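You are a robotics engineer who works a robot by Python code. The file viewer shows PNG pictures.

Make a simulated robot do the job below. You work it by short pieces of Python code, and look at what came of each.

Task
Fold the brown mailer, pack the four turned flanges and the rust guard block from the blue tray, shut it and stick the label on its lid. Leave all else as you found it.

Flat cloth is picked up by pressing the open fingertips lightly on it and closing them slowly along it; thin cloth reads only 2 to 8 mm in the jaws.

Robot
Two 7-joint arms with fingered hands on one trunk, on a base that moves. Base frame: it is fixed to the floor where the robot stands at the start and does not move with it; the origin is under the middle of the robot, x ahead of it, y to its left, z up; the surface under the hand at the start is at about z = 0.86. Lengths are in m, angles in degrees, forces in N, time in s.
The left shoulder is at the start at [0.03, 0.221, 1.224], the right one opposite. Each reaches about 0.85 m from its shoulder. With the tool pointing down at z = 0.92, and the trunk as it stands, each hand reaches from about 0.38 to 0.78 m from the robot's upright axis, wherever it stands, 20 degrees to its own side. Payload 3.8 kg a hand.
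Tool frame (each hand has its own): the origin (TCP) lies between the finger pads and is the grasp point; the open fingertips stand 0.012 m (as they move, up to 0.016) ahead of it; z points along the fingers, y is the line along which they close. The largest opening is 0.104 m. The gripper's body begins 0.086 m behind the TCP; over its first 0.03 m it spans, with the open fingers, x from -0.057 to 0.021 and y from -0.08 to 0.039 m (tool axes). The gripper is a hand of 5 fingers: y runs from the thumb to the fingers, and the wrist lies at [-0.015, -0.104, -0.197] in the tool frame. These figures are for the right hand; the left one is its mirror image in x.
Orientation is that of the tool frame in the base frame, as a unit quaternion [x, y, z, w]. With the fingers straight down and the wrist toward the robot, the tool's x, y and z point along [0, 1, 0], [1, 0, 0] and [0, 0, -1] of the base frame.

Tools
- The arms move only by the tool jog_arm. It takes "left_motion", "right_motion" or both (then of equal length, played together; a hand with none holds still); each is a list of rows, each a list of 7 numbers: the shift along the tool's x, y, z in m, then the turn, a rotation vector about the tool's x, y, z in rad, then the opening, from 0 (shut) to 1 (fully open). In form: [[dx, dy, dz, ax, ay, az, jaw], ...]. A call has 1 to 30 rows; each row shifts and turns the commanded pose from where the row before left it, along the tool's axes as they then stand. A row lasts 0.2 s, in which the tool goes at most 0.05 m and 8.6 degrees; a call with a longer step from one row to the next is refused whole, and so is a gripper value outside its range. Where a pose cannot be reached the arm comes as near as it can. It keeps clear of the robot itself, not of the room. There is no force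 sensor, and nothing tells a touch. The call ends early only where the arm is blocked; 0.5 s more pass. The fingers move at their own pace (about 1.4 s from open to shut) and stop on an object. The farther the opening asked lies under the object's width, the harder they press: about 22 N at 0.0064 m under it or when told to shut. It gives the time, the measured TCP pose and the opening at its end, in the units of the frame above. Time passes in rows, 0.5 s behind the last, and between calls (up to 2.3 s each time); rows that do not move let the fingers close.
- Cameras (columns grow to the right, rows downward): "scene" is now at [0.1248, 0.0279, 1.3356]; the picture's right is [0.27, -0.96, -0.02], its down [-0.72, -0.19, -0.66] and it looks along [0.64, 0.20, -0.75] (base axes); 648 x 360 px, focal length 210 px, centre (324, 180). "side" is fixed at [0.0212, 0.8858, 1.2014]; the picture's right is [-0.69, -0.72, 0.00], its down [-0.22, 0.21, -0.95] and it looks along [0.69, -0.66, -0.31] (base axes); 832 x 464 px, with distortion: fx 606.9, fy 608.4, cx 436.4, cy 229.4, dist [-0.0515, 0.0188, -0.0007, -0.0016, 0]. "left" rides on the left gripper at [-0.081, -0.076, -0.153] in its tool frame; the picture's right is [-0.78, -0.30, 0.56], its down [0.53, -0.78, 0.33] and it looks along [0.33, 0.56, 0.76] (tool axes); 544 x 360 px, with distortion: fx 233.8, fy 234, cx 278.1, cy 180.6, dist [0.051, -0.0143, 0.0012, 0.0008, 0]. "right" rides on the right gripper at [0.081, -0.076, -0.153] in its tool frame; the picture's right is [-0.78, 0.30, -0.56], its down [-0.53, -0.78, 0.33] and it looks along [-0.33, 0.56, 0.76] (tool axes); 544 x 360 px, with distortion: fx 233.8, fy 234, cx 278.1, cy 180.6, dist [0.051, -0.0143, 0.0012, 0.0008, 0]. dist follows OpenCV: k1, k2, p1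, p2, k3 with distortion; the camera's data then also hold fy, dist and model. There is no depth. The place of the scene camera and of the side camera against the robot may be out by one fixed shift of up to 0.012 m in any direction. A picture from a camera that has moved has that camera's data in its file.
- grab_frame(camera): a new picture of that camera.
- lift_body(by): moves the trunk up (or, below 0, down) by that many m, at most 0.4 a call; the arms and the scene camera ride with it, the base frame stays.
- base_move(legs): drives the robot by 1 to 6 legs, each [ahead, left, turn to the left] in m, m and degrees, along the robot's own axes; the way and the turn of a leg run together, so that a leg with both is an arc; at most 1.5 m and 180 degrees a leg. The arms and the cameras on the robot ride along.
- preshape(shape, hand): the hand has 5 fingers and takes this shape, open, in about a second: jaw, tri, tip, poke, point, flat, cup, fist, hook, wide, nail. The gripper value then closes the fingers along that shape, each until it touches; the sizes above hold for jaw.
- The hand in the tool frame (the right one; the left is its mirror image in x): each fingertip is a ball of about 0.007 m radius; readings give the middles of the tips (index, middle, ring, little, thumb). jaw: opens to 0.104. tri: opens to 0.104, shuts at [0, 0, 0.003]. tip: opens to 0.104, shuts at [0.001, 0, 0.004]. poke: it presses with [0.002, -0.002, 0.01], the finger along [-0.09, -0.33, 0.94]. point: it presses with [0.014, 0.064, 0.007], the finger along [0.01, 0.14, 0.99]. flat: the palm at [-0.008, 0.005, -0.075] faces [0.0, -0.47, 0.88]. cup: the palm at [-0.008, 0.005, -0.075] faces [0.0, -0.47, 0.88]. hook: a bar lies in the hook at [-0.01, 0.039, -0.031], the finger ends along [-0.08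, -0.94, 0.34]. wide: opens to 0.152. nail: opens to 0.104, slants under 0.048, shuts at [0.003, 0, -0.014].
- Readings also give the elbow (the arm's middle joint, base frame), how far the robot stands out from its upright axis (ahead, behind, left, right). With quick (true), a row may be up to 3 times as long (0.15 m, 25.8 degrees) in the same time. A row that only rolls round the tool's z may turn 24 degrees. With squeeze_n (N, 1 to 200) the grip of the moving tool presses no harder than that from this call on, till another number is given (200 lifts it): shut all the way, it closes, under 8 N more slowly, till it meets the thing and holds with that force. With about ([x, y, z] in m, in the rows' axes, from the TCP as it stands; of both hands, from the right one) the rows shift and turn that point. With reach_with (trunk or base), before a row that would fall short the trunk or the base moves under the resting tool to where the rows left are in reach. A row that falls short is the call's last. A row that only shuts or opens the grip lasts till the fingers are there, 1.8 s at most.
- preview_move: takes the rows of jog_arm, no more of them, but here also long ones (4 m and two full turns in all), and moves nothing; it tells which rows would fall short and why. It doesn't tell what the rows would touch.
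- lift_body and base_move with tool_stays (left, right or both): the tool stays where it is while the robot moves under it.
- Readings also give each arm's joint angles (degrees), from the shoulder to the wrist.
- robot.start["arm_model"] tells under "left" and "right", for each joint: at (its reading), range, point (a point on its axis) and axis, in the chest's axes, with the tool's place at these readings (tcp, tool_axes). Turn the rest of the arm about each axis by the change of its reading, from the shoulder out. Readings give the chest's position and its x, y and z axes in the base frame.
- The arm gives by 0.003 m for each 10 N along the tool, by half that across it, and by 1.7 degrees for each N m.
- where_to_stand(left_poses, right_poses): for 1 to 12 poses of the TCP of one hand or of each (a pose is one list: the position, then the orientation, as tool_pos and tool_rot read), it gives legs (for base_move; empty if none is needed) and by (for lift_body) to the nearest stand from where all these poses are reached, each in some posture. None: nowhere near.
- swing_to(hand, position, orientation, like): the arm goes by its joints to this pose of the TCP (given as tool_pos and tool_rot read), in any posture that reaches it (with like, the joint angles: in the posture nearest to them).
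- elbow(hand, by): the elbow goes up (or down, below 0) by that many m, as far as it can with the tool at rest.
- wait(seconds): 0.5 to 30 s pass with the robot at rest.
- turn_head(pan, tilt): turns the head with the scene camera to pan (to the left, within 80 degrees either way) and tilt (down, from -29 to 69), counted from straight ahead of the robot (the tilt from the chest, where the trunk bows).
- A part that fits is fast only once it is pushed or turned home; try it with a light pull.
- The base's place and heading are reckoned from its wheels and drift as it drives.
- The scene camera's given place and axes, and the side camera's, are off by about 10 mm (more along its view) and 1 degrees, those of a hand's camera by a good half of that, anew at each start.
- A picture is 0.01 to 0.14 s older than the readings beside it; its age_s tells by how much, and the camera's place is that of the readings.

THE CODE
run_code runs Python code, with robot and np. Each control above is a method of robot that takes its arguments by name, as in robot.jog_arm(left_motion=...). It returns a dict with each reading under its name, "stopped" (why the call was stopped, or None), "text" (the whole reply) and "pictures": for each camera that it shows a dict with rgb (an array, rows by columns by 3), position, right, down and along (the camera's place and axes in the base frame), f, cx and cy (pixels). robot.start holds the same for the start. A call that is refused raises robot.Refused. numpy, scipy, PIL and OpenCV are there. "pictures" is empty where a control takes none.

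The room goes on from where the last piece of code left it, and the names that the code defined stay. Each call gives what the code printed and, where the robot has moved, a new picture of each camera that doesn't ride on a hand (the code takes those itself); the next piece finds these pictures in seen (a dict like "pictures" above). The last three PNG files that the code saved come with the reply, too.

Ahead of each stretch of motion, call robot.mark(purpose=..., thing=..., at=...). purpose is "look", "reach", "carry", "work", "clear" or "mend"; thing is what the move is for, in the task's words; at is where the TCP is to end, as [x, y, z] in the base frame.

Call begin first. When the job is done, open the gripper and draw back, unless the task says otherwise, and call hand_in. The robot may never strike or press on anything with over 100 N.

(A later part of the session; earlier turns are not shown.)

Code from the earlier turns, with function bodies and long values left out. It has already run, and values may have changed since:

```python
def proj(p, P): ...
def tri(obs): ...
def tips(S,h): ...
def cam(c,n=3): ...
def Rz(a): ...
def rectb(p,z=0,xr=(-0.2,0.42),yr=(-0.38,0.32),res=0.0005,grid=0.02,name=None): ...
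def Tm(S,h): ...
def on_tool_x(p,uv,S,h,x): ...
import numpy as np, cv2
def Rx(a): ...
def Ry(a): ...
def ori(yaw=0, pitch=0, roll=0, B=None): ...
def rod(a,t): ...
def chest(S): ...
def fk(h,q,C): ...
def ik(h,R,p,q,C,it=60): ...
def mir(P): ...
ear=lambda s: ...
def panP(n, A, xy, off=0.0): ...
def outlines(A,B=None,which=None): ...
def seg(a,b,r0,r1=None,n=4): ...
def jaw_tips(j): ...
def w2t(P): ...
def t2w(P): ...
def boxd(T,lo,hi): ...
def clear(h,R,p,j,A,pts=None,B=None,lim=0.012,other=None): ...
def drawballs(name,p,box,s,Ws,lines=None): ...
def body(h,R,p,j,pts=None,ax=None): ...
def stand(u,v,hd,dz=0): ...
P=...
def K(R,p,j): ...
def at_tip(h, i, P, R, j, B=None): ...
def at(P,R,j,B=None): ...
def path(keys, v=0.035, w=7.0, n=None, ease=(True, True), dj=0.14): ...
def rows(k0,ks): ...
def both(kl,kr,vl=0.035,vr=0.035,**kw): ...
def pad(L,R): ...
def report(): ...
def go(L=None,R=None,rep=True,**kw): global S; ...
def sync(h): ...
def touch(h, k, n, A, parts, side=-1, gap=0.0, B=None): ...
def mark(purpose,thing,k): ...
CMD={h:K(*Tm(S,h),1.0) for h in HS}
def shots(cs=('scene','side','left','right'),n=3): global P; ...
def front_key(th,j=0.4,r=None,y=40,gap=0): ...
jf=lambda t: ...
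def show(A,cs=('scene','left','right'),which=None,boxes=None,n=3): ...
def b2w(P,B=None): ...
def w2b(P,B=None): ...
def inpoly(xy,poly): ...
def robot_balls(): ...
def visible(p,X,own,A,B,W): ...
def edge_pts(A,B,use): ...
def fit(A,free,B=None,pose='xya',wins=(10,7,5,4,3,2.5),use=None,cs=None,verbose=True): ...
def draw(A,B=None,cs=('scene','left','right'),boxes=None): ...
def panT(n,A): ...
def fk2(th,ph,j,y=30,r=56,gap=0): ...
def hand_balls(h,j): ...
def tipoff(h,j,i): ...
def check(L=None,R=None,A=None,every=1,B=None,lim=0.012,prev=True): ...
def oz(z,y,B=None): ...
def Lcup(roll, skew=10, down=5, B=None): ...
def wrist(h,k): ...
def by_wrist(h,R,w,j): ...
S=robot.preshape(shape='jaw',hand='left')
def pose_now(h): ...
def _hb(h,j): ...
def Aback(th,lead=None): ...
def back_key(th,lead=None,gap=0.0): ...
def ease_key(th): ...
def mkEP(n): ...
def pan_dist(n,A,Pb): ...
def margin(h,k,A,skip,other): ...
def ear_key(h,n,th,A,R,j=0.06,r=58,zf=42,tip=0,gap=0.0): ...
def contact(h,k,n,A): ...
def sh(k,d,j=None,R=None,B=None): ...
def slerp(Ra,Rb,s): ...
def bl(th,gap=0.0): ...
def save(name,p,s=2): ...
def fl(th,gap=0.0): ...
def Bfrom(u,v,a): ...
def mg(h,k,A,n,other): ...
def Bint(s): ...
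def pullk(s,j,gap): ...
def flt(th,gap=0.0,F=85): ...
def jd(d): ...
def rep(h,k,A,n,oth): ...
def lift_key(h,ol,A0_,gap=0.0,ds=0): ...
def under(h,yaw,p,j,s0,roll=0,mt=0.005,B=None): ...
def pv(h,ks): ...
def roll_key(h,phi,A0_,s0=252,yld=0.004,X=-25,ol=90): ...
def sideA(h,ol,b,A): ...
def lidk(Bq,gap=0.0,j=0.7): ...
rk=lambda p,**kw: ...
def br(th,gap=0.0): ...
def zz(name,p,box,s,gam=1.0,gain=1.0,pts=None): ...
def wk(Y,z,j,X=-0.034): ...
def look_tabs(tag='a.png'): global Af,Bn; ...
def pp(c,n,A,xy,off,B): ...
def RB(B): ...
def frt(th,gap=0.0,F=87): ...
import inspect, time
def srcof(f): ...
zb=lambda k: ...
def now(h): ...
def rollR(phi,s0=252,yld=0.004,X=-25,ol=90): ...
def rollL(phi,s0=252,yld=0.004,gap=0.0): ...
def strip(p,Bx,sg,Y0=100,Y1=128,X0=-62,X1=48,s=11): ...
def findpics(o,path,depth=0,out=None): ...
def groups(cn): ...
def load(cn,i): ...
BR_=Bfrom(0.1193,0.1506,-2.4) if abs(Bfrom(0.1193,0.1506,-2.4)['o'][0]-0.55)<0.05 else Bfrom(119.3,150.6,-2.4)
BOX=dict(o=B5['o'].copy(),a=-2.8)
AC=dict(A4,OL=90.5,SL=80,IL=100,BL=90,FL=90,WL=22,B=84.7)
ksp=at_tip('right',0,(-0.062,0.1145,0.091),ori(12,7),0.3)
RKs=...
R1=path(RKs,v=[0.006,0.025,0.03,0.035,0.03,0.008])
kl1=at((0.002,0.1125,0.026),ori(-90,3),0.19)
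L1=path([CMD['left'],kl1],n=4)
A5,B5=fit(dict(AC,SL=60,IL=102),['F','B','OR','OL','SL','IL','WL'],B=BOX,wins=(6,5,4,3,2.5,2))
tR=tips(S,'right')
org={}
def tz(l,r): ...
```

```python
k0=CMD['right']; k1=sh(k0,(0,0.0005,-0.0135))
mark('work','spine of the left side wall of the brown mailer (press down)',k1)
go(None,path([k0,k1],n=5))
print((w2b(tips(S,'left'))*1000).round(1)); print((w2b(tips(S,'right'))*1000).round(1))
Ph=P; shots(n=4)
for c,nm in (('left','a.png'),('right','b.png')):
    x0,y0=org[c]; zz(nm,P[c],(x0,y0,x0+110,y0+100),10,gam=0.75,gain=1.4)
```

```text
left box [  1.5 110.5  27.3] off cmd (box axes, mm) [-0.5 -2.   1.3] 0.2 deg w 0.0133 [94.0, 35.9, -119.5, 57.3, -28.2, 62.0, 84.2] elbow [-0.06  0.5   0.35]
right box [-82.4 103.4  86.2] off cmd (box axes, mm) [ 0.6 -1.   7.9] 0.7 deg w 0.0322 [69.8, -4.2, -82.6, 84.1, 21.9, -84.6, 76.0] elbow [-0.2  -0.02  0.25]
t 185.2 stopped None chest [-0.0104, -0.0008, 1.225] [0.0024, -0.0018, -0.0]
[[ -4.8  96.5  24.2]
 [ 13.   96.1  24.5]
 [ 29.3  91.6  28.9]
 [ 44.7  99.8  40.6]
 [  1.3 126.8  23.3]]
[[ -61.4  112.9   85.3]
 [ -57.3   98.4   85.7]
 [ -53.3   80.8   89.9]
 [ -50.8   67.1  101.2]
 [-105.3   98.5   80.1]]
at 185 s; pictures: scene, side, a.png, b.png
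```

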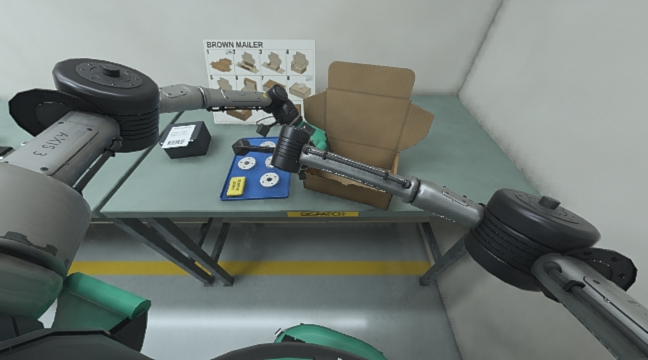

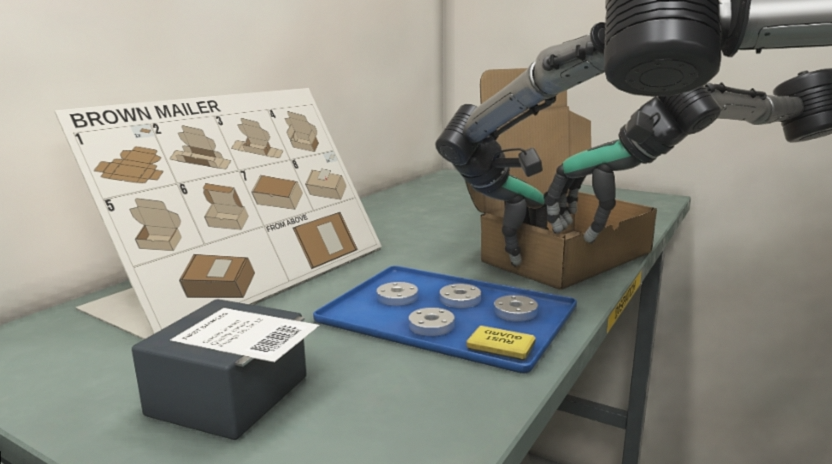

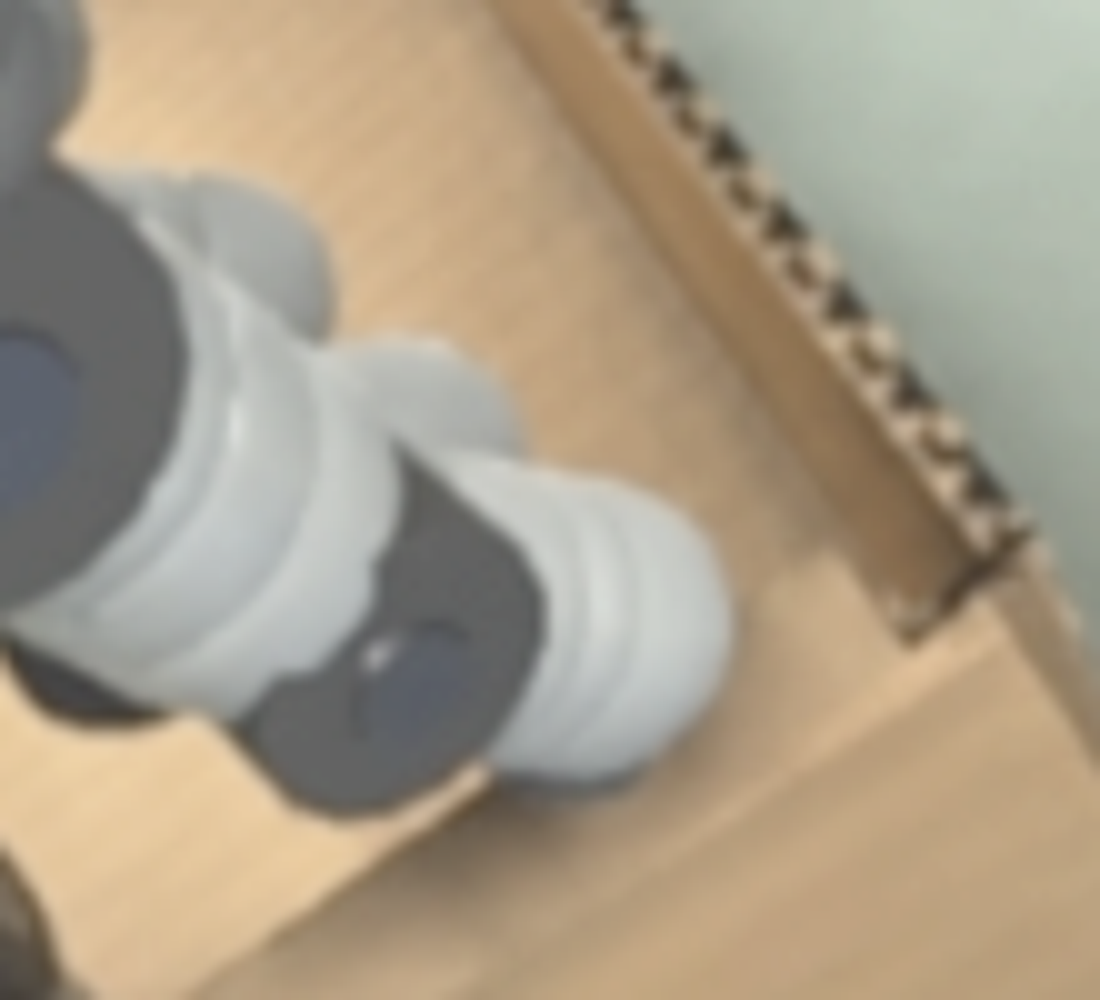

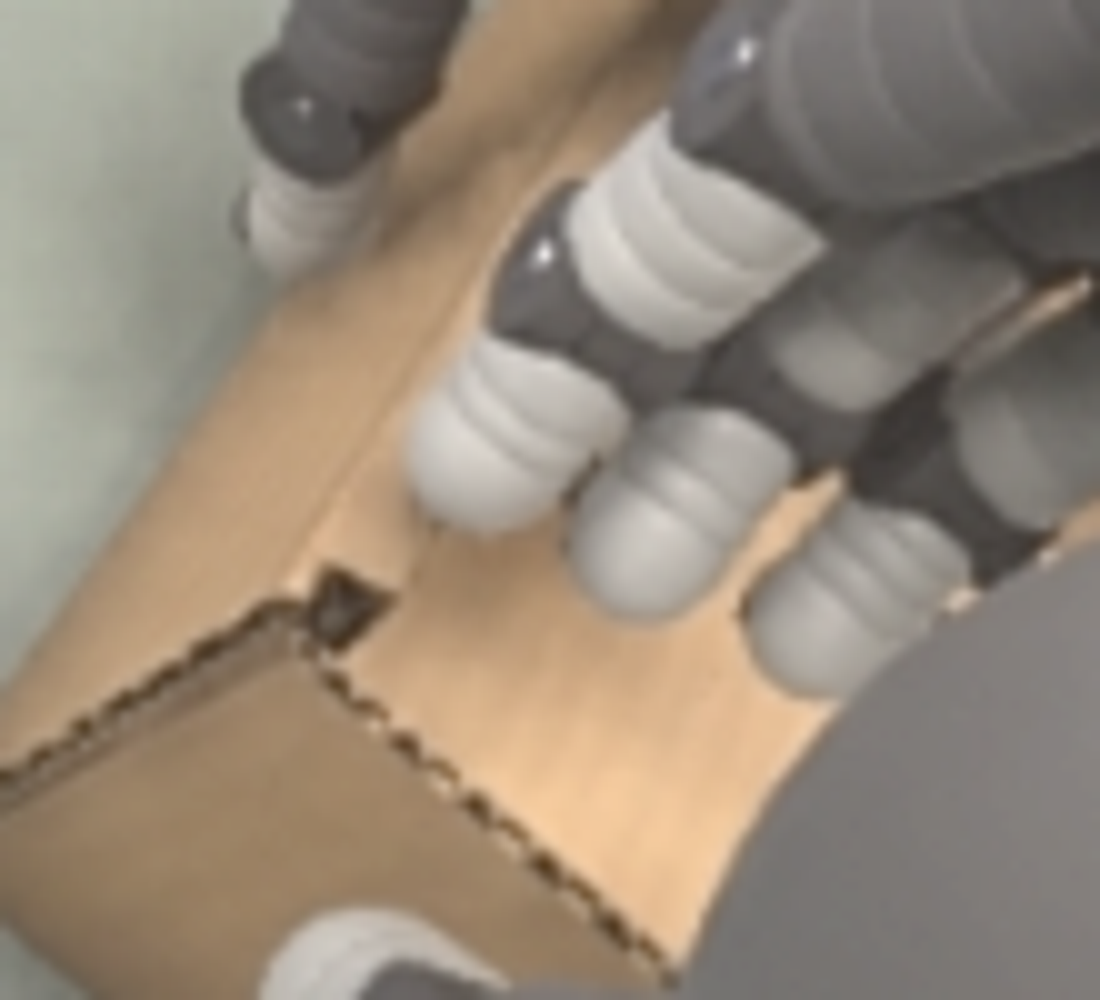

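```python
k0=CMD['left']; k1=sh(k0,(0,0.0045,0),j=0.0)
L2=path([k0,k1],n=6,ease=(False,True))+[k1]*2
mark('work','left side wall of the brown mailer (pinch the tabs into their slots)',k1)
go(L2,None)
print((w2b(tips(S,'left'))*1000).round(1)); print((w2b(tips(S,'right'))*1000).round(1))
Ph=P; shots(n=4)
for c,nm in (('left','a.png'),('right','b.png')):
    x0,y0=org[c]; zz(nm,P[c],(x0,y0,x0+110,y0+100),10,gam=0.75,gain=1.4)
```

```text
left box [  2.8 115.4  27.6] off cmd (box axes, mm) [ 0.8 -1.6  1.6] 0.2 deg w 0.0064 [93.9, 36.1, -119.5, 56.9, -28.2, 62.5, 83.8] elbow [-0.06  0.5   0.35]
right box [-82.4 103.1  85.9] off cmd (box axes, mm) [ 0.6 -1.3  7.6] 0.7 deg w 0.0313 [69.9, -4.1, -82.6, 84.3, 21.9, -84.7, 76.1] elbow [-0.2  -0.02  0.25]
t 187.3 stopped None chest [-0.01, -0.0006, 1.225] [0.0024, -0.0018, -0.0]
[[ -4.  106.2  26. ]
 [ 13.5 105.5  25.3]
 [ 30.7 106.7  28.7]
 [ 46.1 105.9  39.9]
 [  2.8 125.4  25.5]]
[[ -61.4  112.6   85. ]
 [ -57.3   98.1   85.4]
 [ -53.3   80.5   89.6]
 [ -50.8   66.8  100.9]
 [-105.3   98.2   79.8]]
at 187 s; pictures: scene, side, a.png, b.png
```

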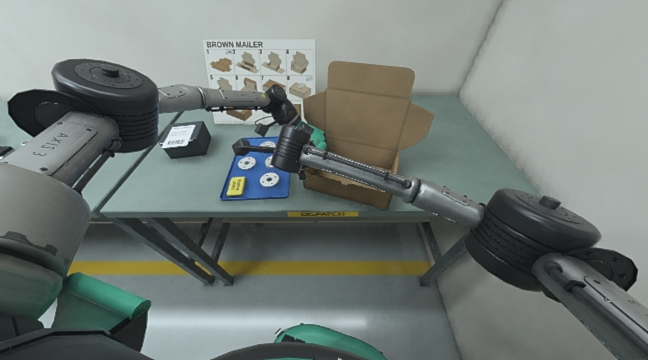

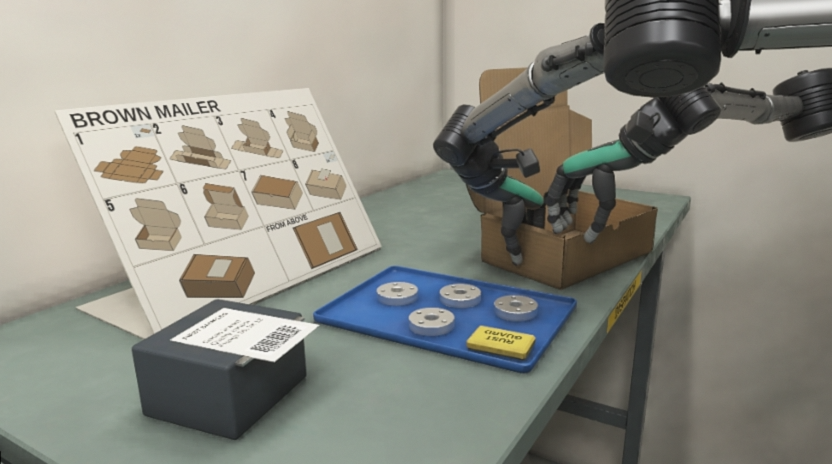

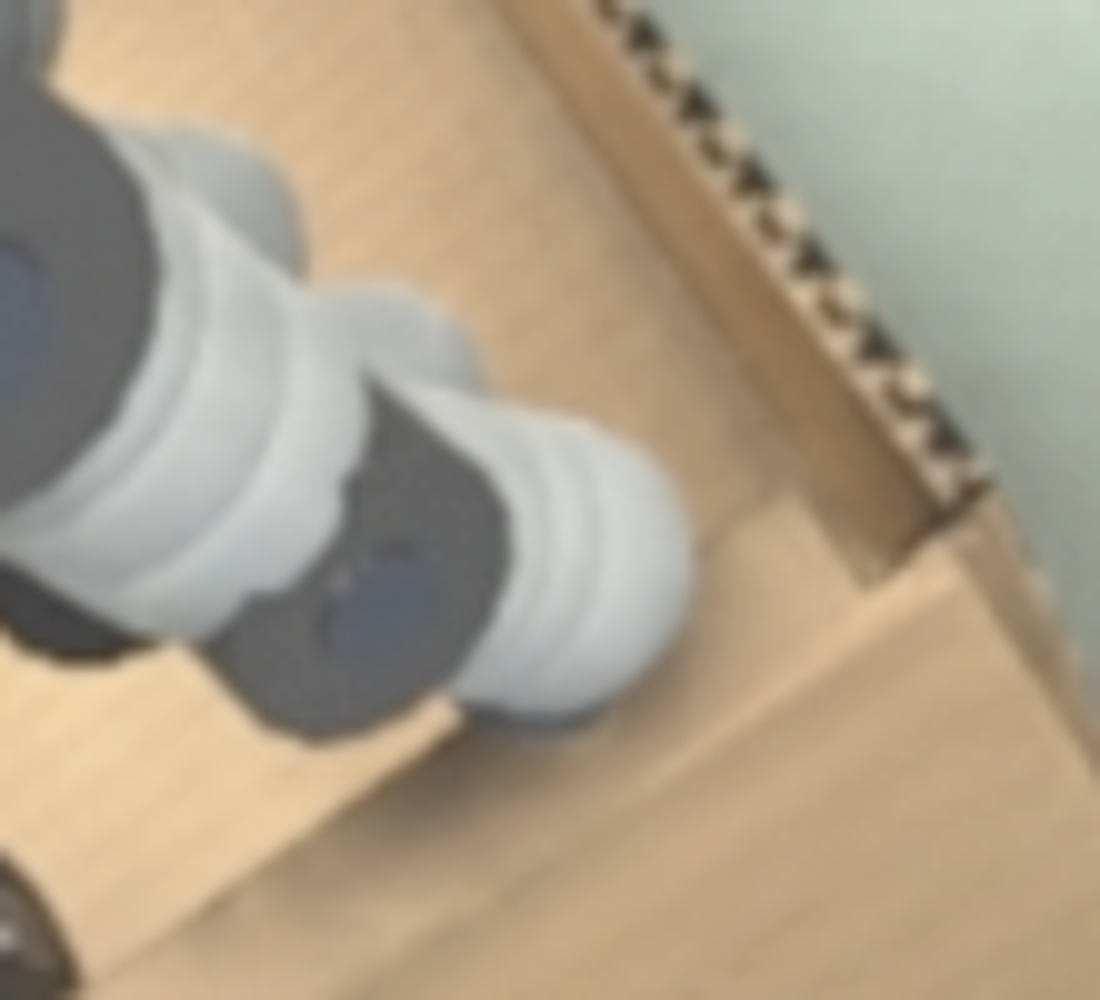

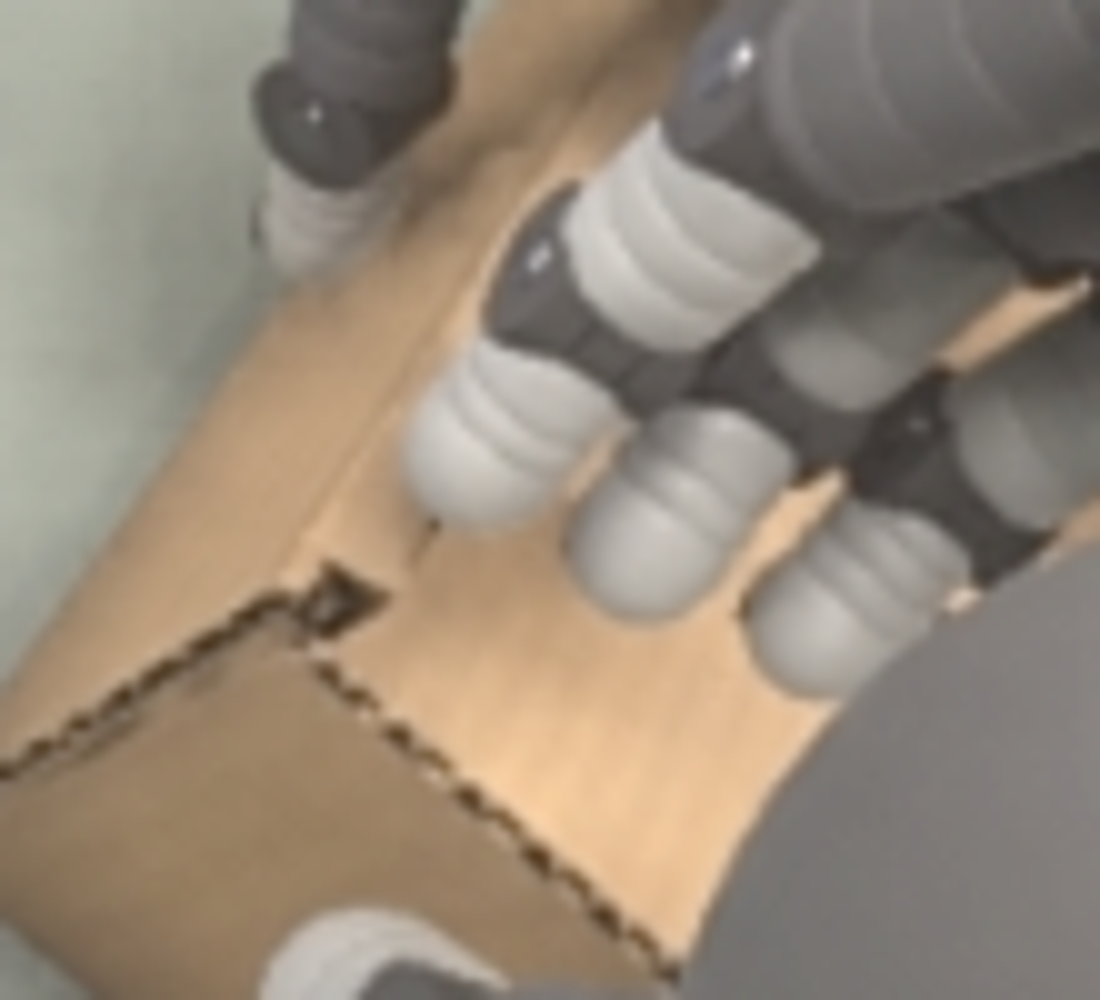

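```python
def spineS(p,sg,root,inner,Bx,O):
    # angle of the spine from its two front corners
    n='SL' if sg>0 else 'SR'; s='L' if sg>0 else 'R'; best=[]
    for Sx in range(40,125,1):
        A=dict(AC); A['O'+s]=O; A[n]=Sx
        uv=proj(p,b2w([panP(n,A,(-77,sg*199.5),-0.0011),panP(n,A,(-77,sg*207.0),-0.0011),panP(n,A,(-67,sg*199.5),-0.0011)],Bx))
        t=uv[2]-uv[0]; t/=np.linalg.norm(t); nn=np.array([-t[1],t[0]])
        best.append((Sx,(uv[1]-uv[0])@nn,(uv[1]-uv[0])@t))
    d=np.array(inner)-np.array(root); best=np.array(best)
    return d@nn,d@t,best[::10].round(1).tolist()
for nm,r_,i_ in [('hover',(905,632),(825,520)),('19N',(912,645),(835,548)),('pinch',(868,585),(790,490))]:
    o=spineS(P['left'],1,np.array(r_)/10,np.array(i_)/10,BOX,90); print(nm,np.round(o[:2],2))
print(o[2])
for i,r_,i_,z,O in [(71,(378,400),(425,290),14,88),(72,(390,372),(450,240),14,88),(73,(455,275),(497,188),11,89),(74,(437,347),(483,255),11,85),(75,(440,495),(468,440),7,88)]:
    o=spineS(load('right',i),-1,np.array(r_)/z,np.array(i_)/z,BR_,O); print(i,np.round(o[:2],2),o[2])
```

```text
hover [13.76  0.23]
19N [12.36  0.84]
pinch [12.25  1.03]
[[40.0, 15.9, 0.1], [50.0, 16.1, 0.1], [60.0, 15.7, 0.1], [70.0, 14.9, 0.2], [80.0, 13.7, 0.2], [90.0, 12.1, 0.3], [100.0, 10.2, 0.3], [110.0, 8.0, 0.3], [120.0, 5.6, 0.3]]
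71 [-8.41 -1.53] [[40.0, -12.9, 1.4], [50.0, -13.4, 0.7], [60.0, -13.5, 0.0], [70.0, -13.1, -0.7], [80.0, -12.4, -1.3], [90.0, -11.3, -1.9], [100.0, -9.8, -2.5], [110.0, -8.2, -2.9], [120.0, -6.3, -3.3]]
72 [-10.23  -1.64] [[40.0, -12.7, 1.4], [50.0, -13.2, 0.7], [60.0, -13.3, 0.0], [70.0, -12.9, -0.7], [80.0, -12.2, -1.3], [90.0, -11.1, -1.9], [100.0, -9.7, -2.5], [110.0, -8.1, -2.9], [120.0, -6.2, -3.3]]
73 [-8.68 -1.33] [[40.0, -12.7, 0.5], [50.0, -12.7, -0.1], [60.0, -12.3, -0.7], [70.0, -11.5, -1.3], [80.0, -10.4, -1.8], [90.0, -9.0, -2.3], [100.0, -7.4, -2.7], [110.0, -5.6, -3.0], [120.0, -3.6, -3.2]]
74 [-9.29 -1.1 ] [[40.0, -12.8, 1.6], [50.0, -13.4, 0.9], [60.0, -13.6, 0.2], [70.0, -13.3, -0.6], [80.0, -12.6, -1.2], [90.0, -11.6, -1.9], [100.0, -10.2, -2.4], [110.0, -8.6, -2.9], [120.0, -6.7, -3.3]]
75 [-8.78 -0.85] [[40.0, -12.3, 1.4], [50.0, -12.8, 0.8], [60.0, -12.9, 0.1], [70.0, -12.7, -0.5], [80.0, -12.0, -1.2], [90.0, -11.0, -1.8], [100.0, -9.6, -2.3], [110.0, -8.1, -2.7], [120.0, -6.3, -3.1]]
at 187 s; pictures: none, as the robot has not moved
```

```python
k0=CMD['right']; k1=sh(k0,(0,0,-0.008))
kl=sh(CMD['left'],(0,0,-0.003))
mark('work','spine of the left side wall of the brown mailer (press the tabs home)',k1)
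go(path([CMD['left'],kl],n=4),path([k0,k1],n=4))
print((w2b(tips(S,'left'))*1000).round(1)); print((w2b(tips(S,'right'))*1000).round(1))
Ph=P; shots(n=4)
for c,nm in (('left','a.png'),('right','b.png')):
    x0,y0=org[c]; zz(nm,P[c],(x0,y0,x0+110,y0+100),10,gam=0.75,gain=1.4)
```

```text
left box [  2.5 115.5  26.1] off cmd (box axes, mm) [ 0.5 -1.5  3.1] 0.3 deg w 0.0064 [93.6, 35.9, -119.4, 56.4, -28.1, 62.6, 83.5] elbow [-0.06  0.5   0.34]
right box [-82.7 104.2  84.3] off cmd (box axes, mm) [ 0.2 -0.2 14. ] 1.5 deg w 0.031 [72.9, -3.7, -86.1, 84.3, 24.3, -82.9, 79.4] elbow [-0.19 -0.03  0.26]
t 188.4 stopped None chest [-0.0112, 0.0, 1.2265] [0.0024, -0.0018, -0.0]
[[ -4.3 106.3  24.4]
 [ 13.2 105.6  23.9]
 [ 30.4 106.8  27.3]
 [ 45.7 106.   38.5]
 [  2.5 125.5  24. ]]
[[ -61.7  113.6   83.7]
 [ -57.7   99.2   84. ]
 [ -53.7   81.4   88.1]
 [ -51.4   67.7   99.3]
 [-105.6   99.4   77.9]]
at 189 s; pictures: scene, side, a.png, b.png
```

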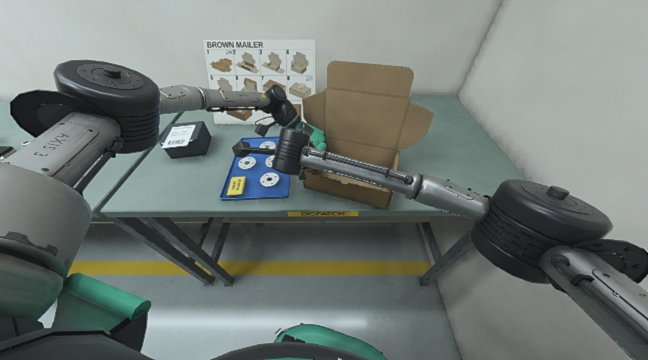

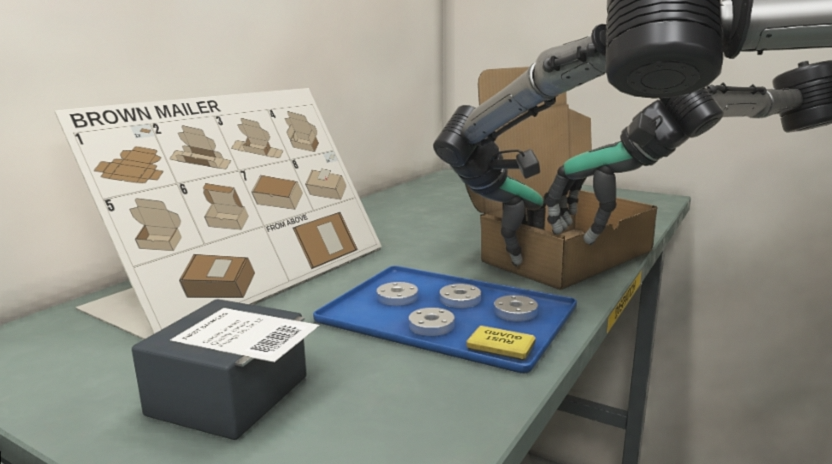

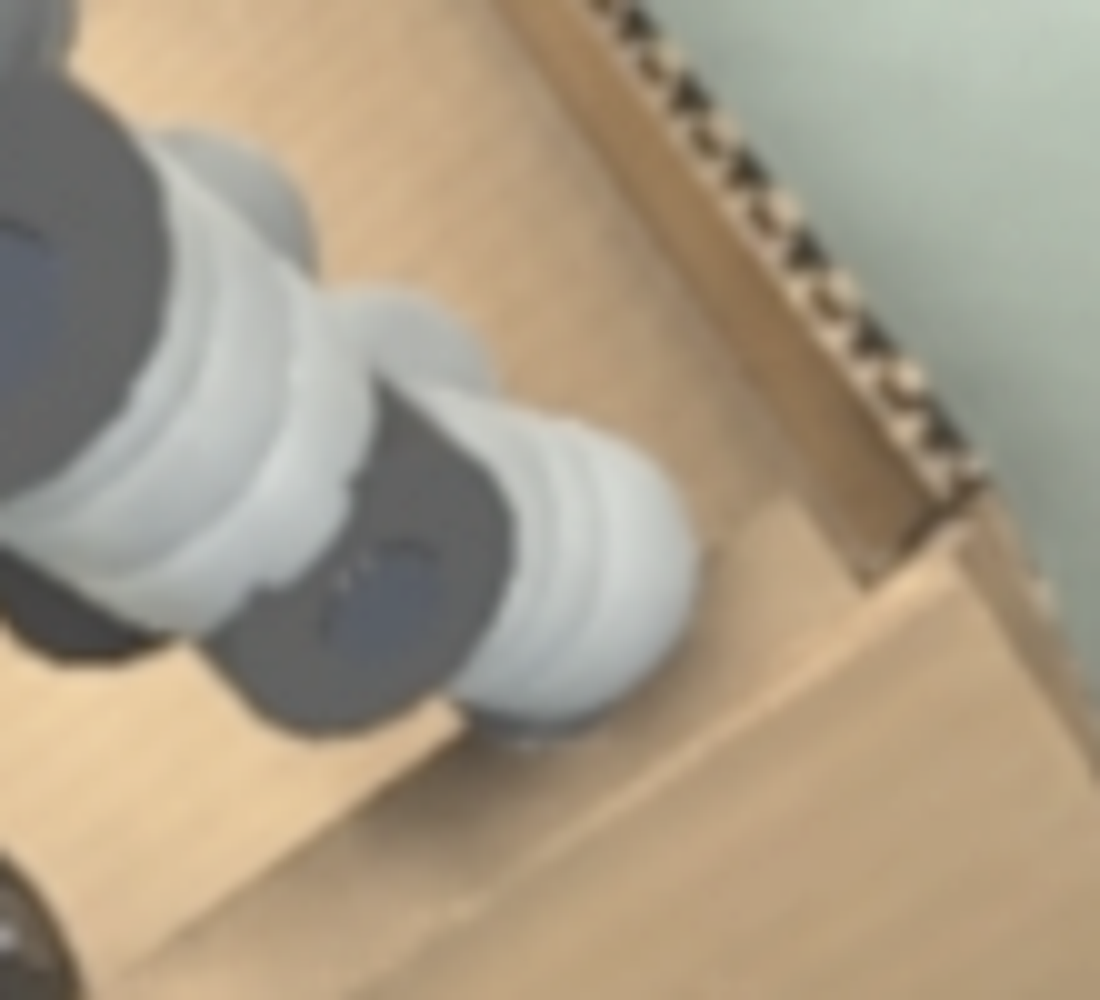

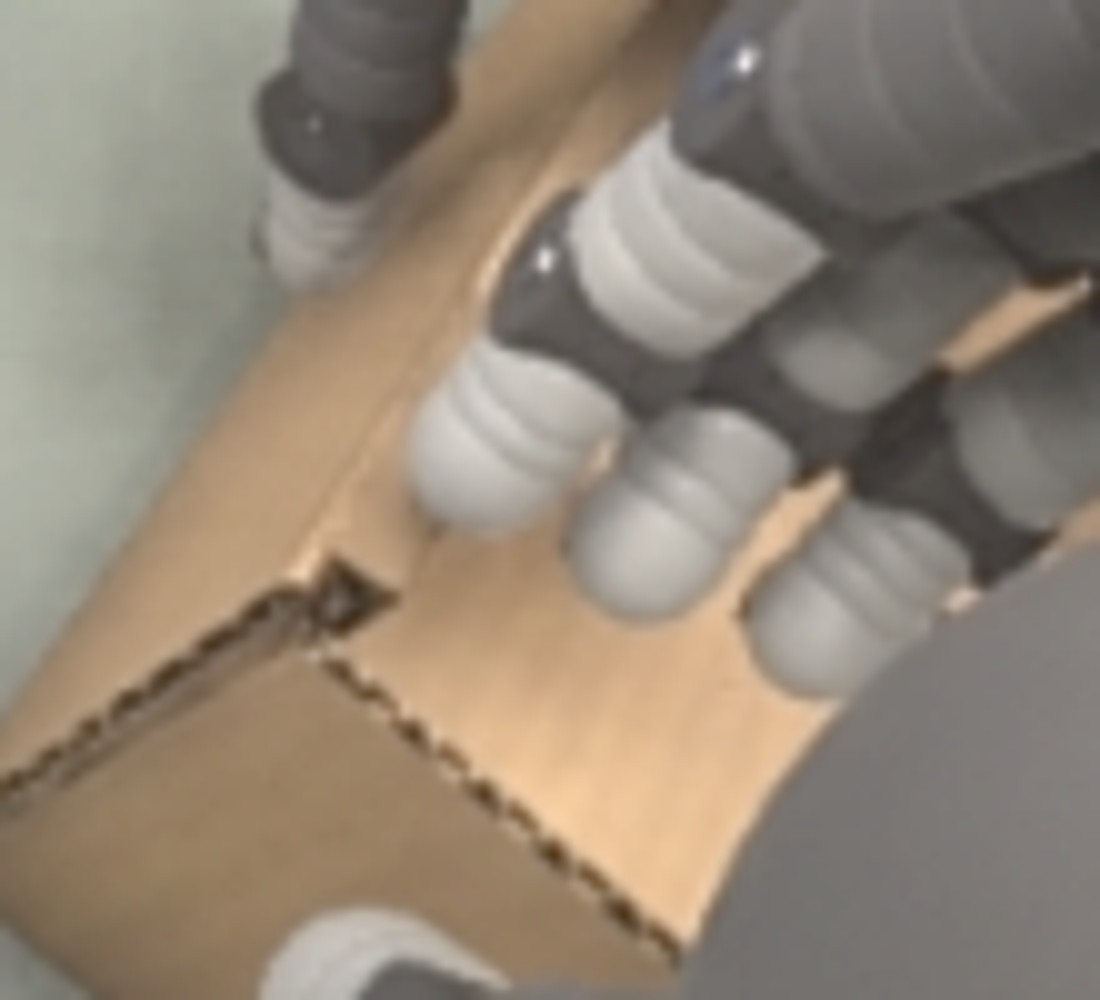

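```python
k0=CMD['right']; k1=sh(k0,(0,-0.0005,-0.003))
kl=sh(CMD['left'],(0,0,0.004),j=0.5)
mark('work','spine of the left side wall of the brown mailer (press the tabs home)',k1)
Ll=[sh(CMD['left'],(0,0,0),j=0.0),sh(CMD['left'],(0,0,0),j=0.0)]+[sh(CMD['left'],(0,0,d),j=j_) for d,j_ in [(0,0.07),(0,0.14),(0.001,0.25),(0.003,0.38),(0.004,0.5)]]
go(Ll,path([k0,k1],n=2))
print((w2b(tips(S,'left'))*1000).round(1)); print((w2b(tips(S,'right'))*1000).round(1))
Ph2=P; shots(n=4)
for c,nm in (('left','a.png'),('right','b.png')):
    x0,y0=org[c]; zz(nm,P[c],(x0,y0,x0+110,y0+100),10,gam=0.75,gain=1.4)
zz('c.png',P['left'],(200,60,420,280),5,gam=0.75,gain=1.4)
```

```text
left box [  1.8 115.6  29.1] off cmd (box axes, mm) [-0.2 -1.4  2.1] 0.2 deg w 0.0502 [93.6, 35.8, -119.2, 55.9, -28.0, 63.0, 83.5] elbow [-0.06  0.5   0.35]
right box [-83.3 104.4  82.9] off cmd (box axes, mm) [-0.4  0.5 15.6] 1.8 deg w 0.0318 [72.7, -3.7, -86.3, 84.3, 23.9, -82.7, 79.6] elbow [-0.19 -0.02  0.26]
t 191.6 stopped None chest [-0.0116, -0.0002, 1.2263] [0.0024, -0.0018, -0.0]
[[ -3.5  82.5  26.9]
 [ 12.6  81.6  26.7]
 [ 29.3  82.2  30.6]
 [ 45.2  80.3  43.1]
 [  1.6 148.8  23.9]]
[[ -62.2  115.1   81.7]
 [ -58.3   99.5   82.7]
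 [ -54.3   81.8   86.8]
 [ -52.    68.1   98. ]
 [-106.1   99.6   76.4]]
at 192 s; pictures: scene, side, a.png, b.png, c.png
```

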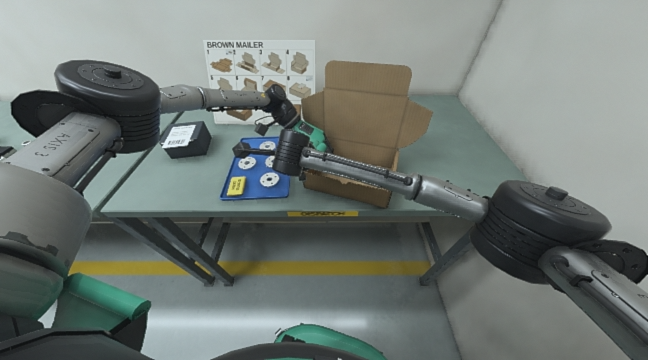

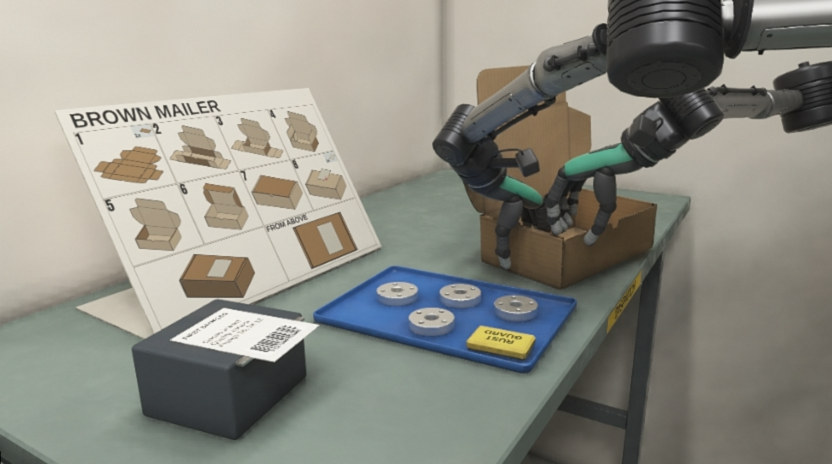

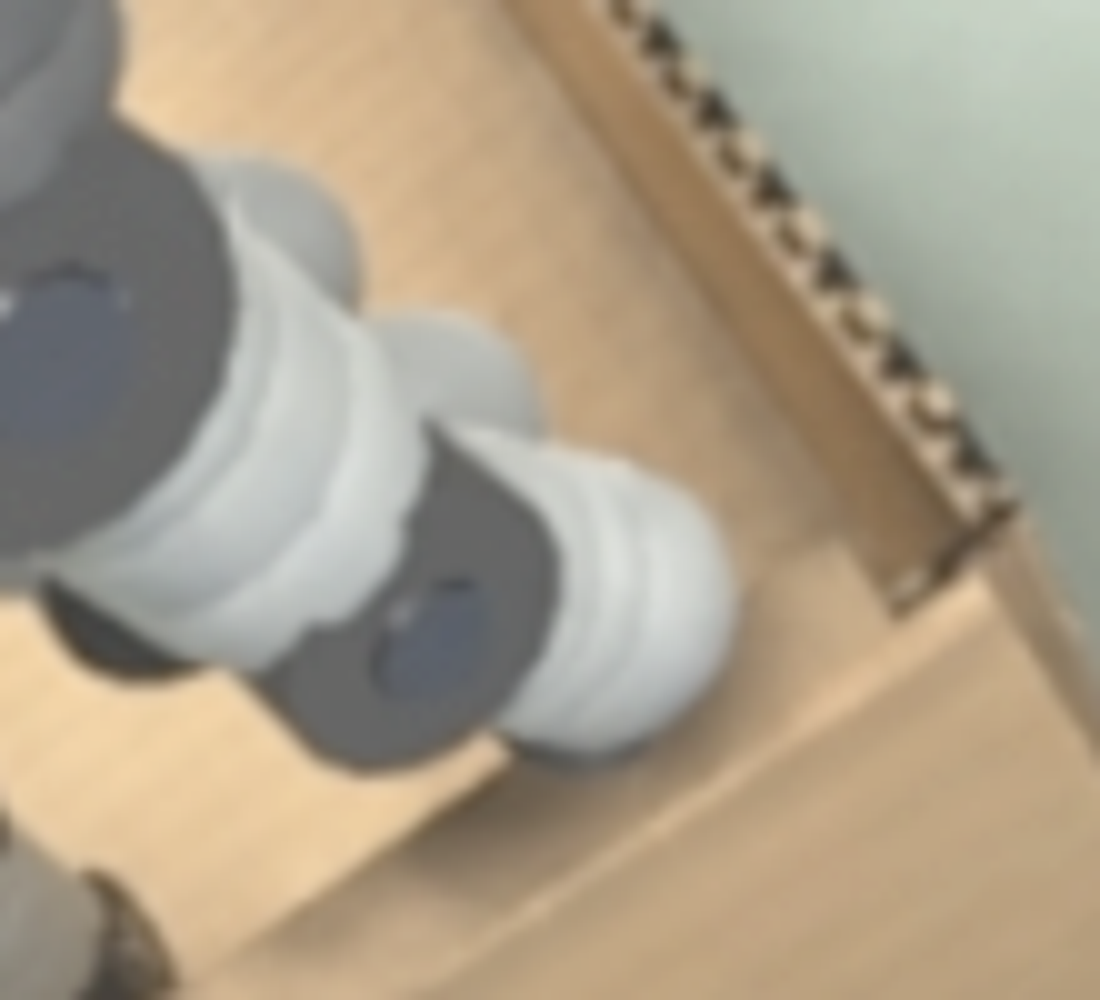

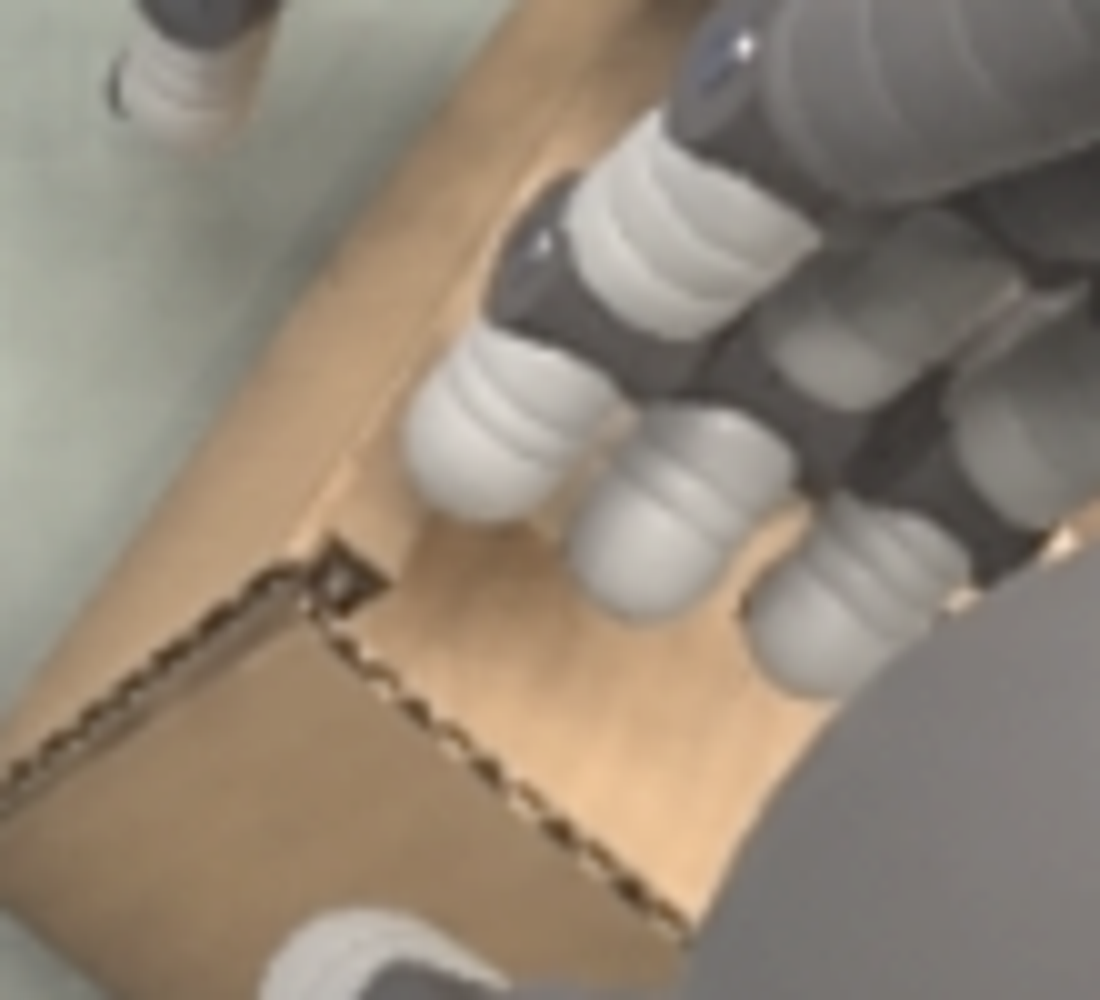

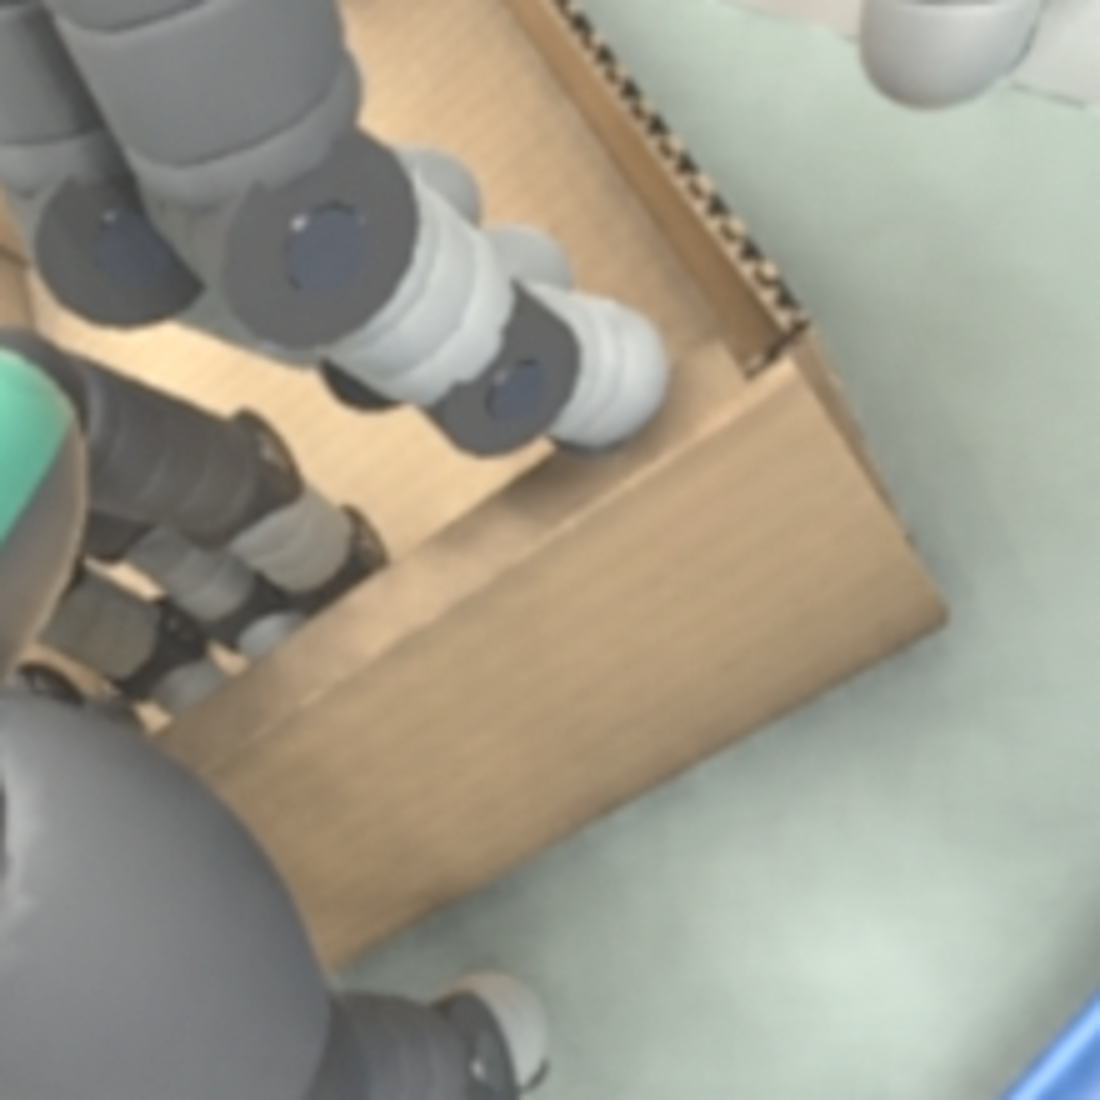

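```python
k0=CMD['right']; k1=sh(k0,(0,0,0.017)); k2=sh(k0,(-0.004,-0.003,0.036))
mark('clear','spine of the left side wall of the brown mailer',k2)
go(None,[k0]*3+path([k0,k1,k2],v=[0.004,0.012]))
Ph3=P; shots(n=4)
for c,nm in (('left','a.png'),('right','b.png')):
    x0,y0=org[c]; zz(nm,P[c],(x0-10,y0,x0+110,y0+120),9,gam=0.75,gain=1.4)
zz('c.png',P['left'],(200,60,420,280),5,gam=0.75,gain=1.4)
```

```text
left box [  2.8 115.3  25.4] off cmd (box axes, mm) [ 0.8 -1.7 -1.6] 0.1 deg w 0.0502 [93.5, 35.7, -119.2, 55.8, -28.0, 63.0, 83.4] elbow [-0.06  0.5   0.35]
right box [-87.2  98.5 105.7] off cmd (box axes, mm) [-0.2 -2.5  2.4] 0.2 deg w 0.0317 [77.1, -2.8, -86.5, 86.7, 29.9, -84.9, 80.0] elbow [-0.18 -0.03  0.28]
t 194.2 stopped None chest [-0.0094, 0.0001, 1.2267] [0.0024, -0.0018, -0.0]
at 194 s; pictures: scene, side, a.png, b.png, c.png
```

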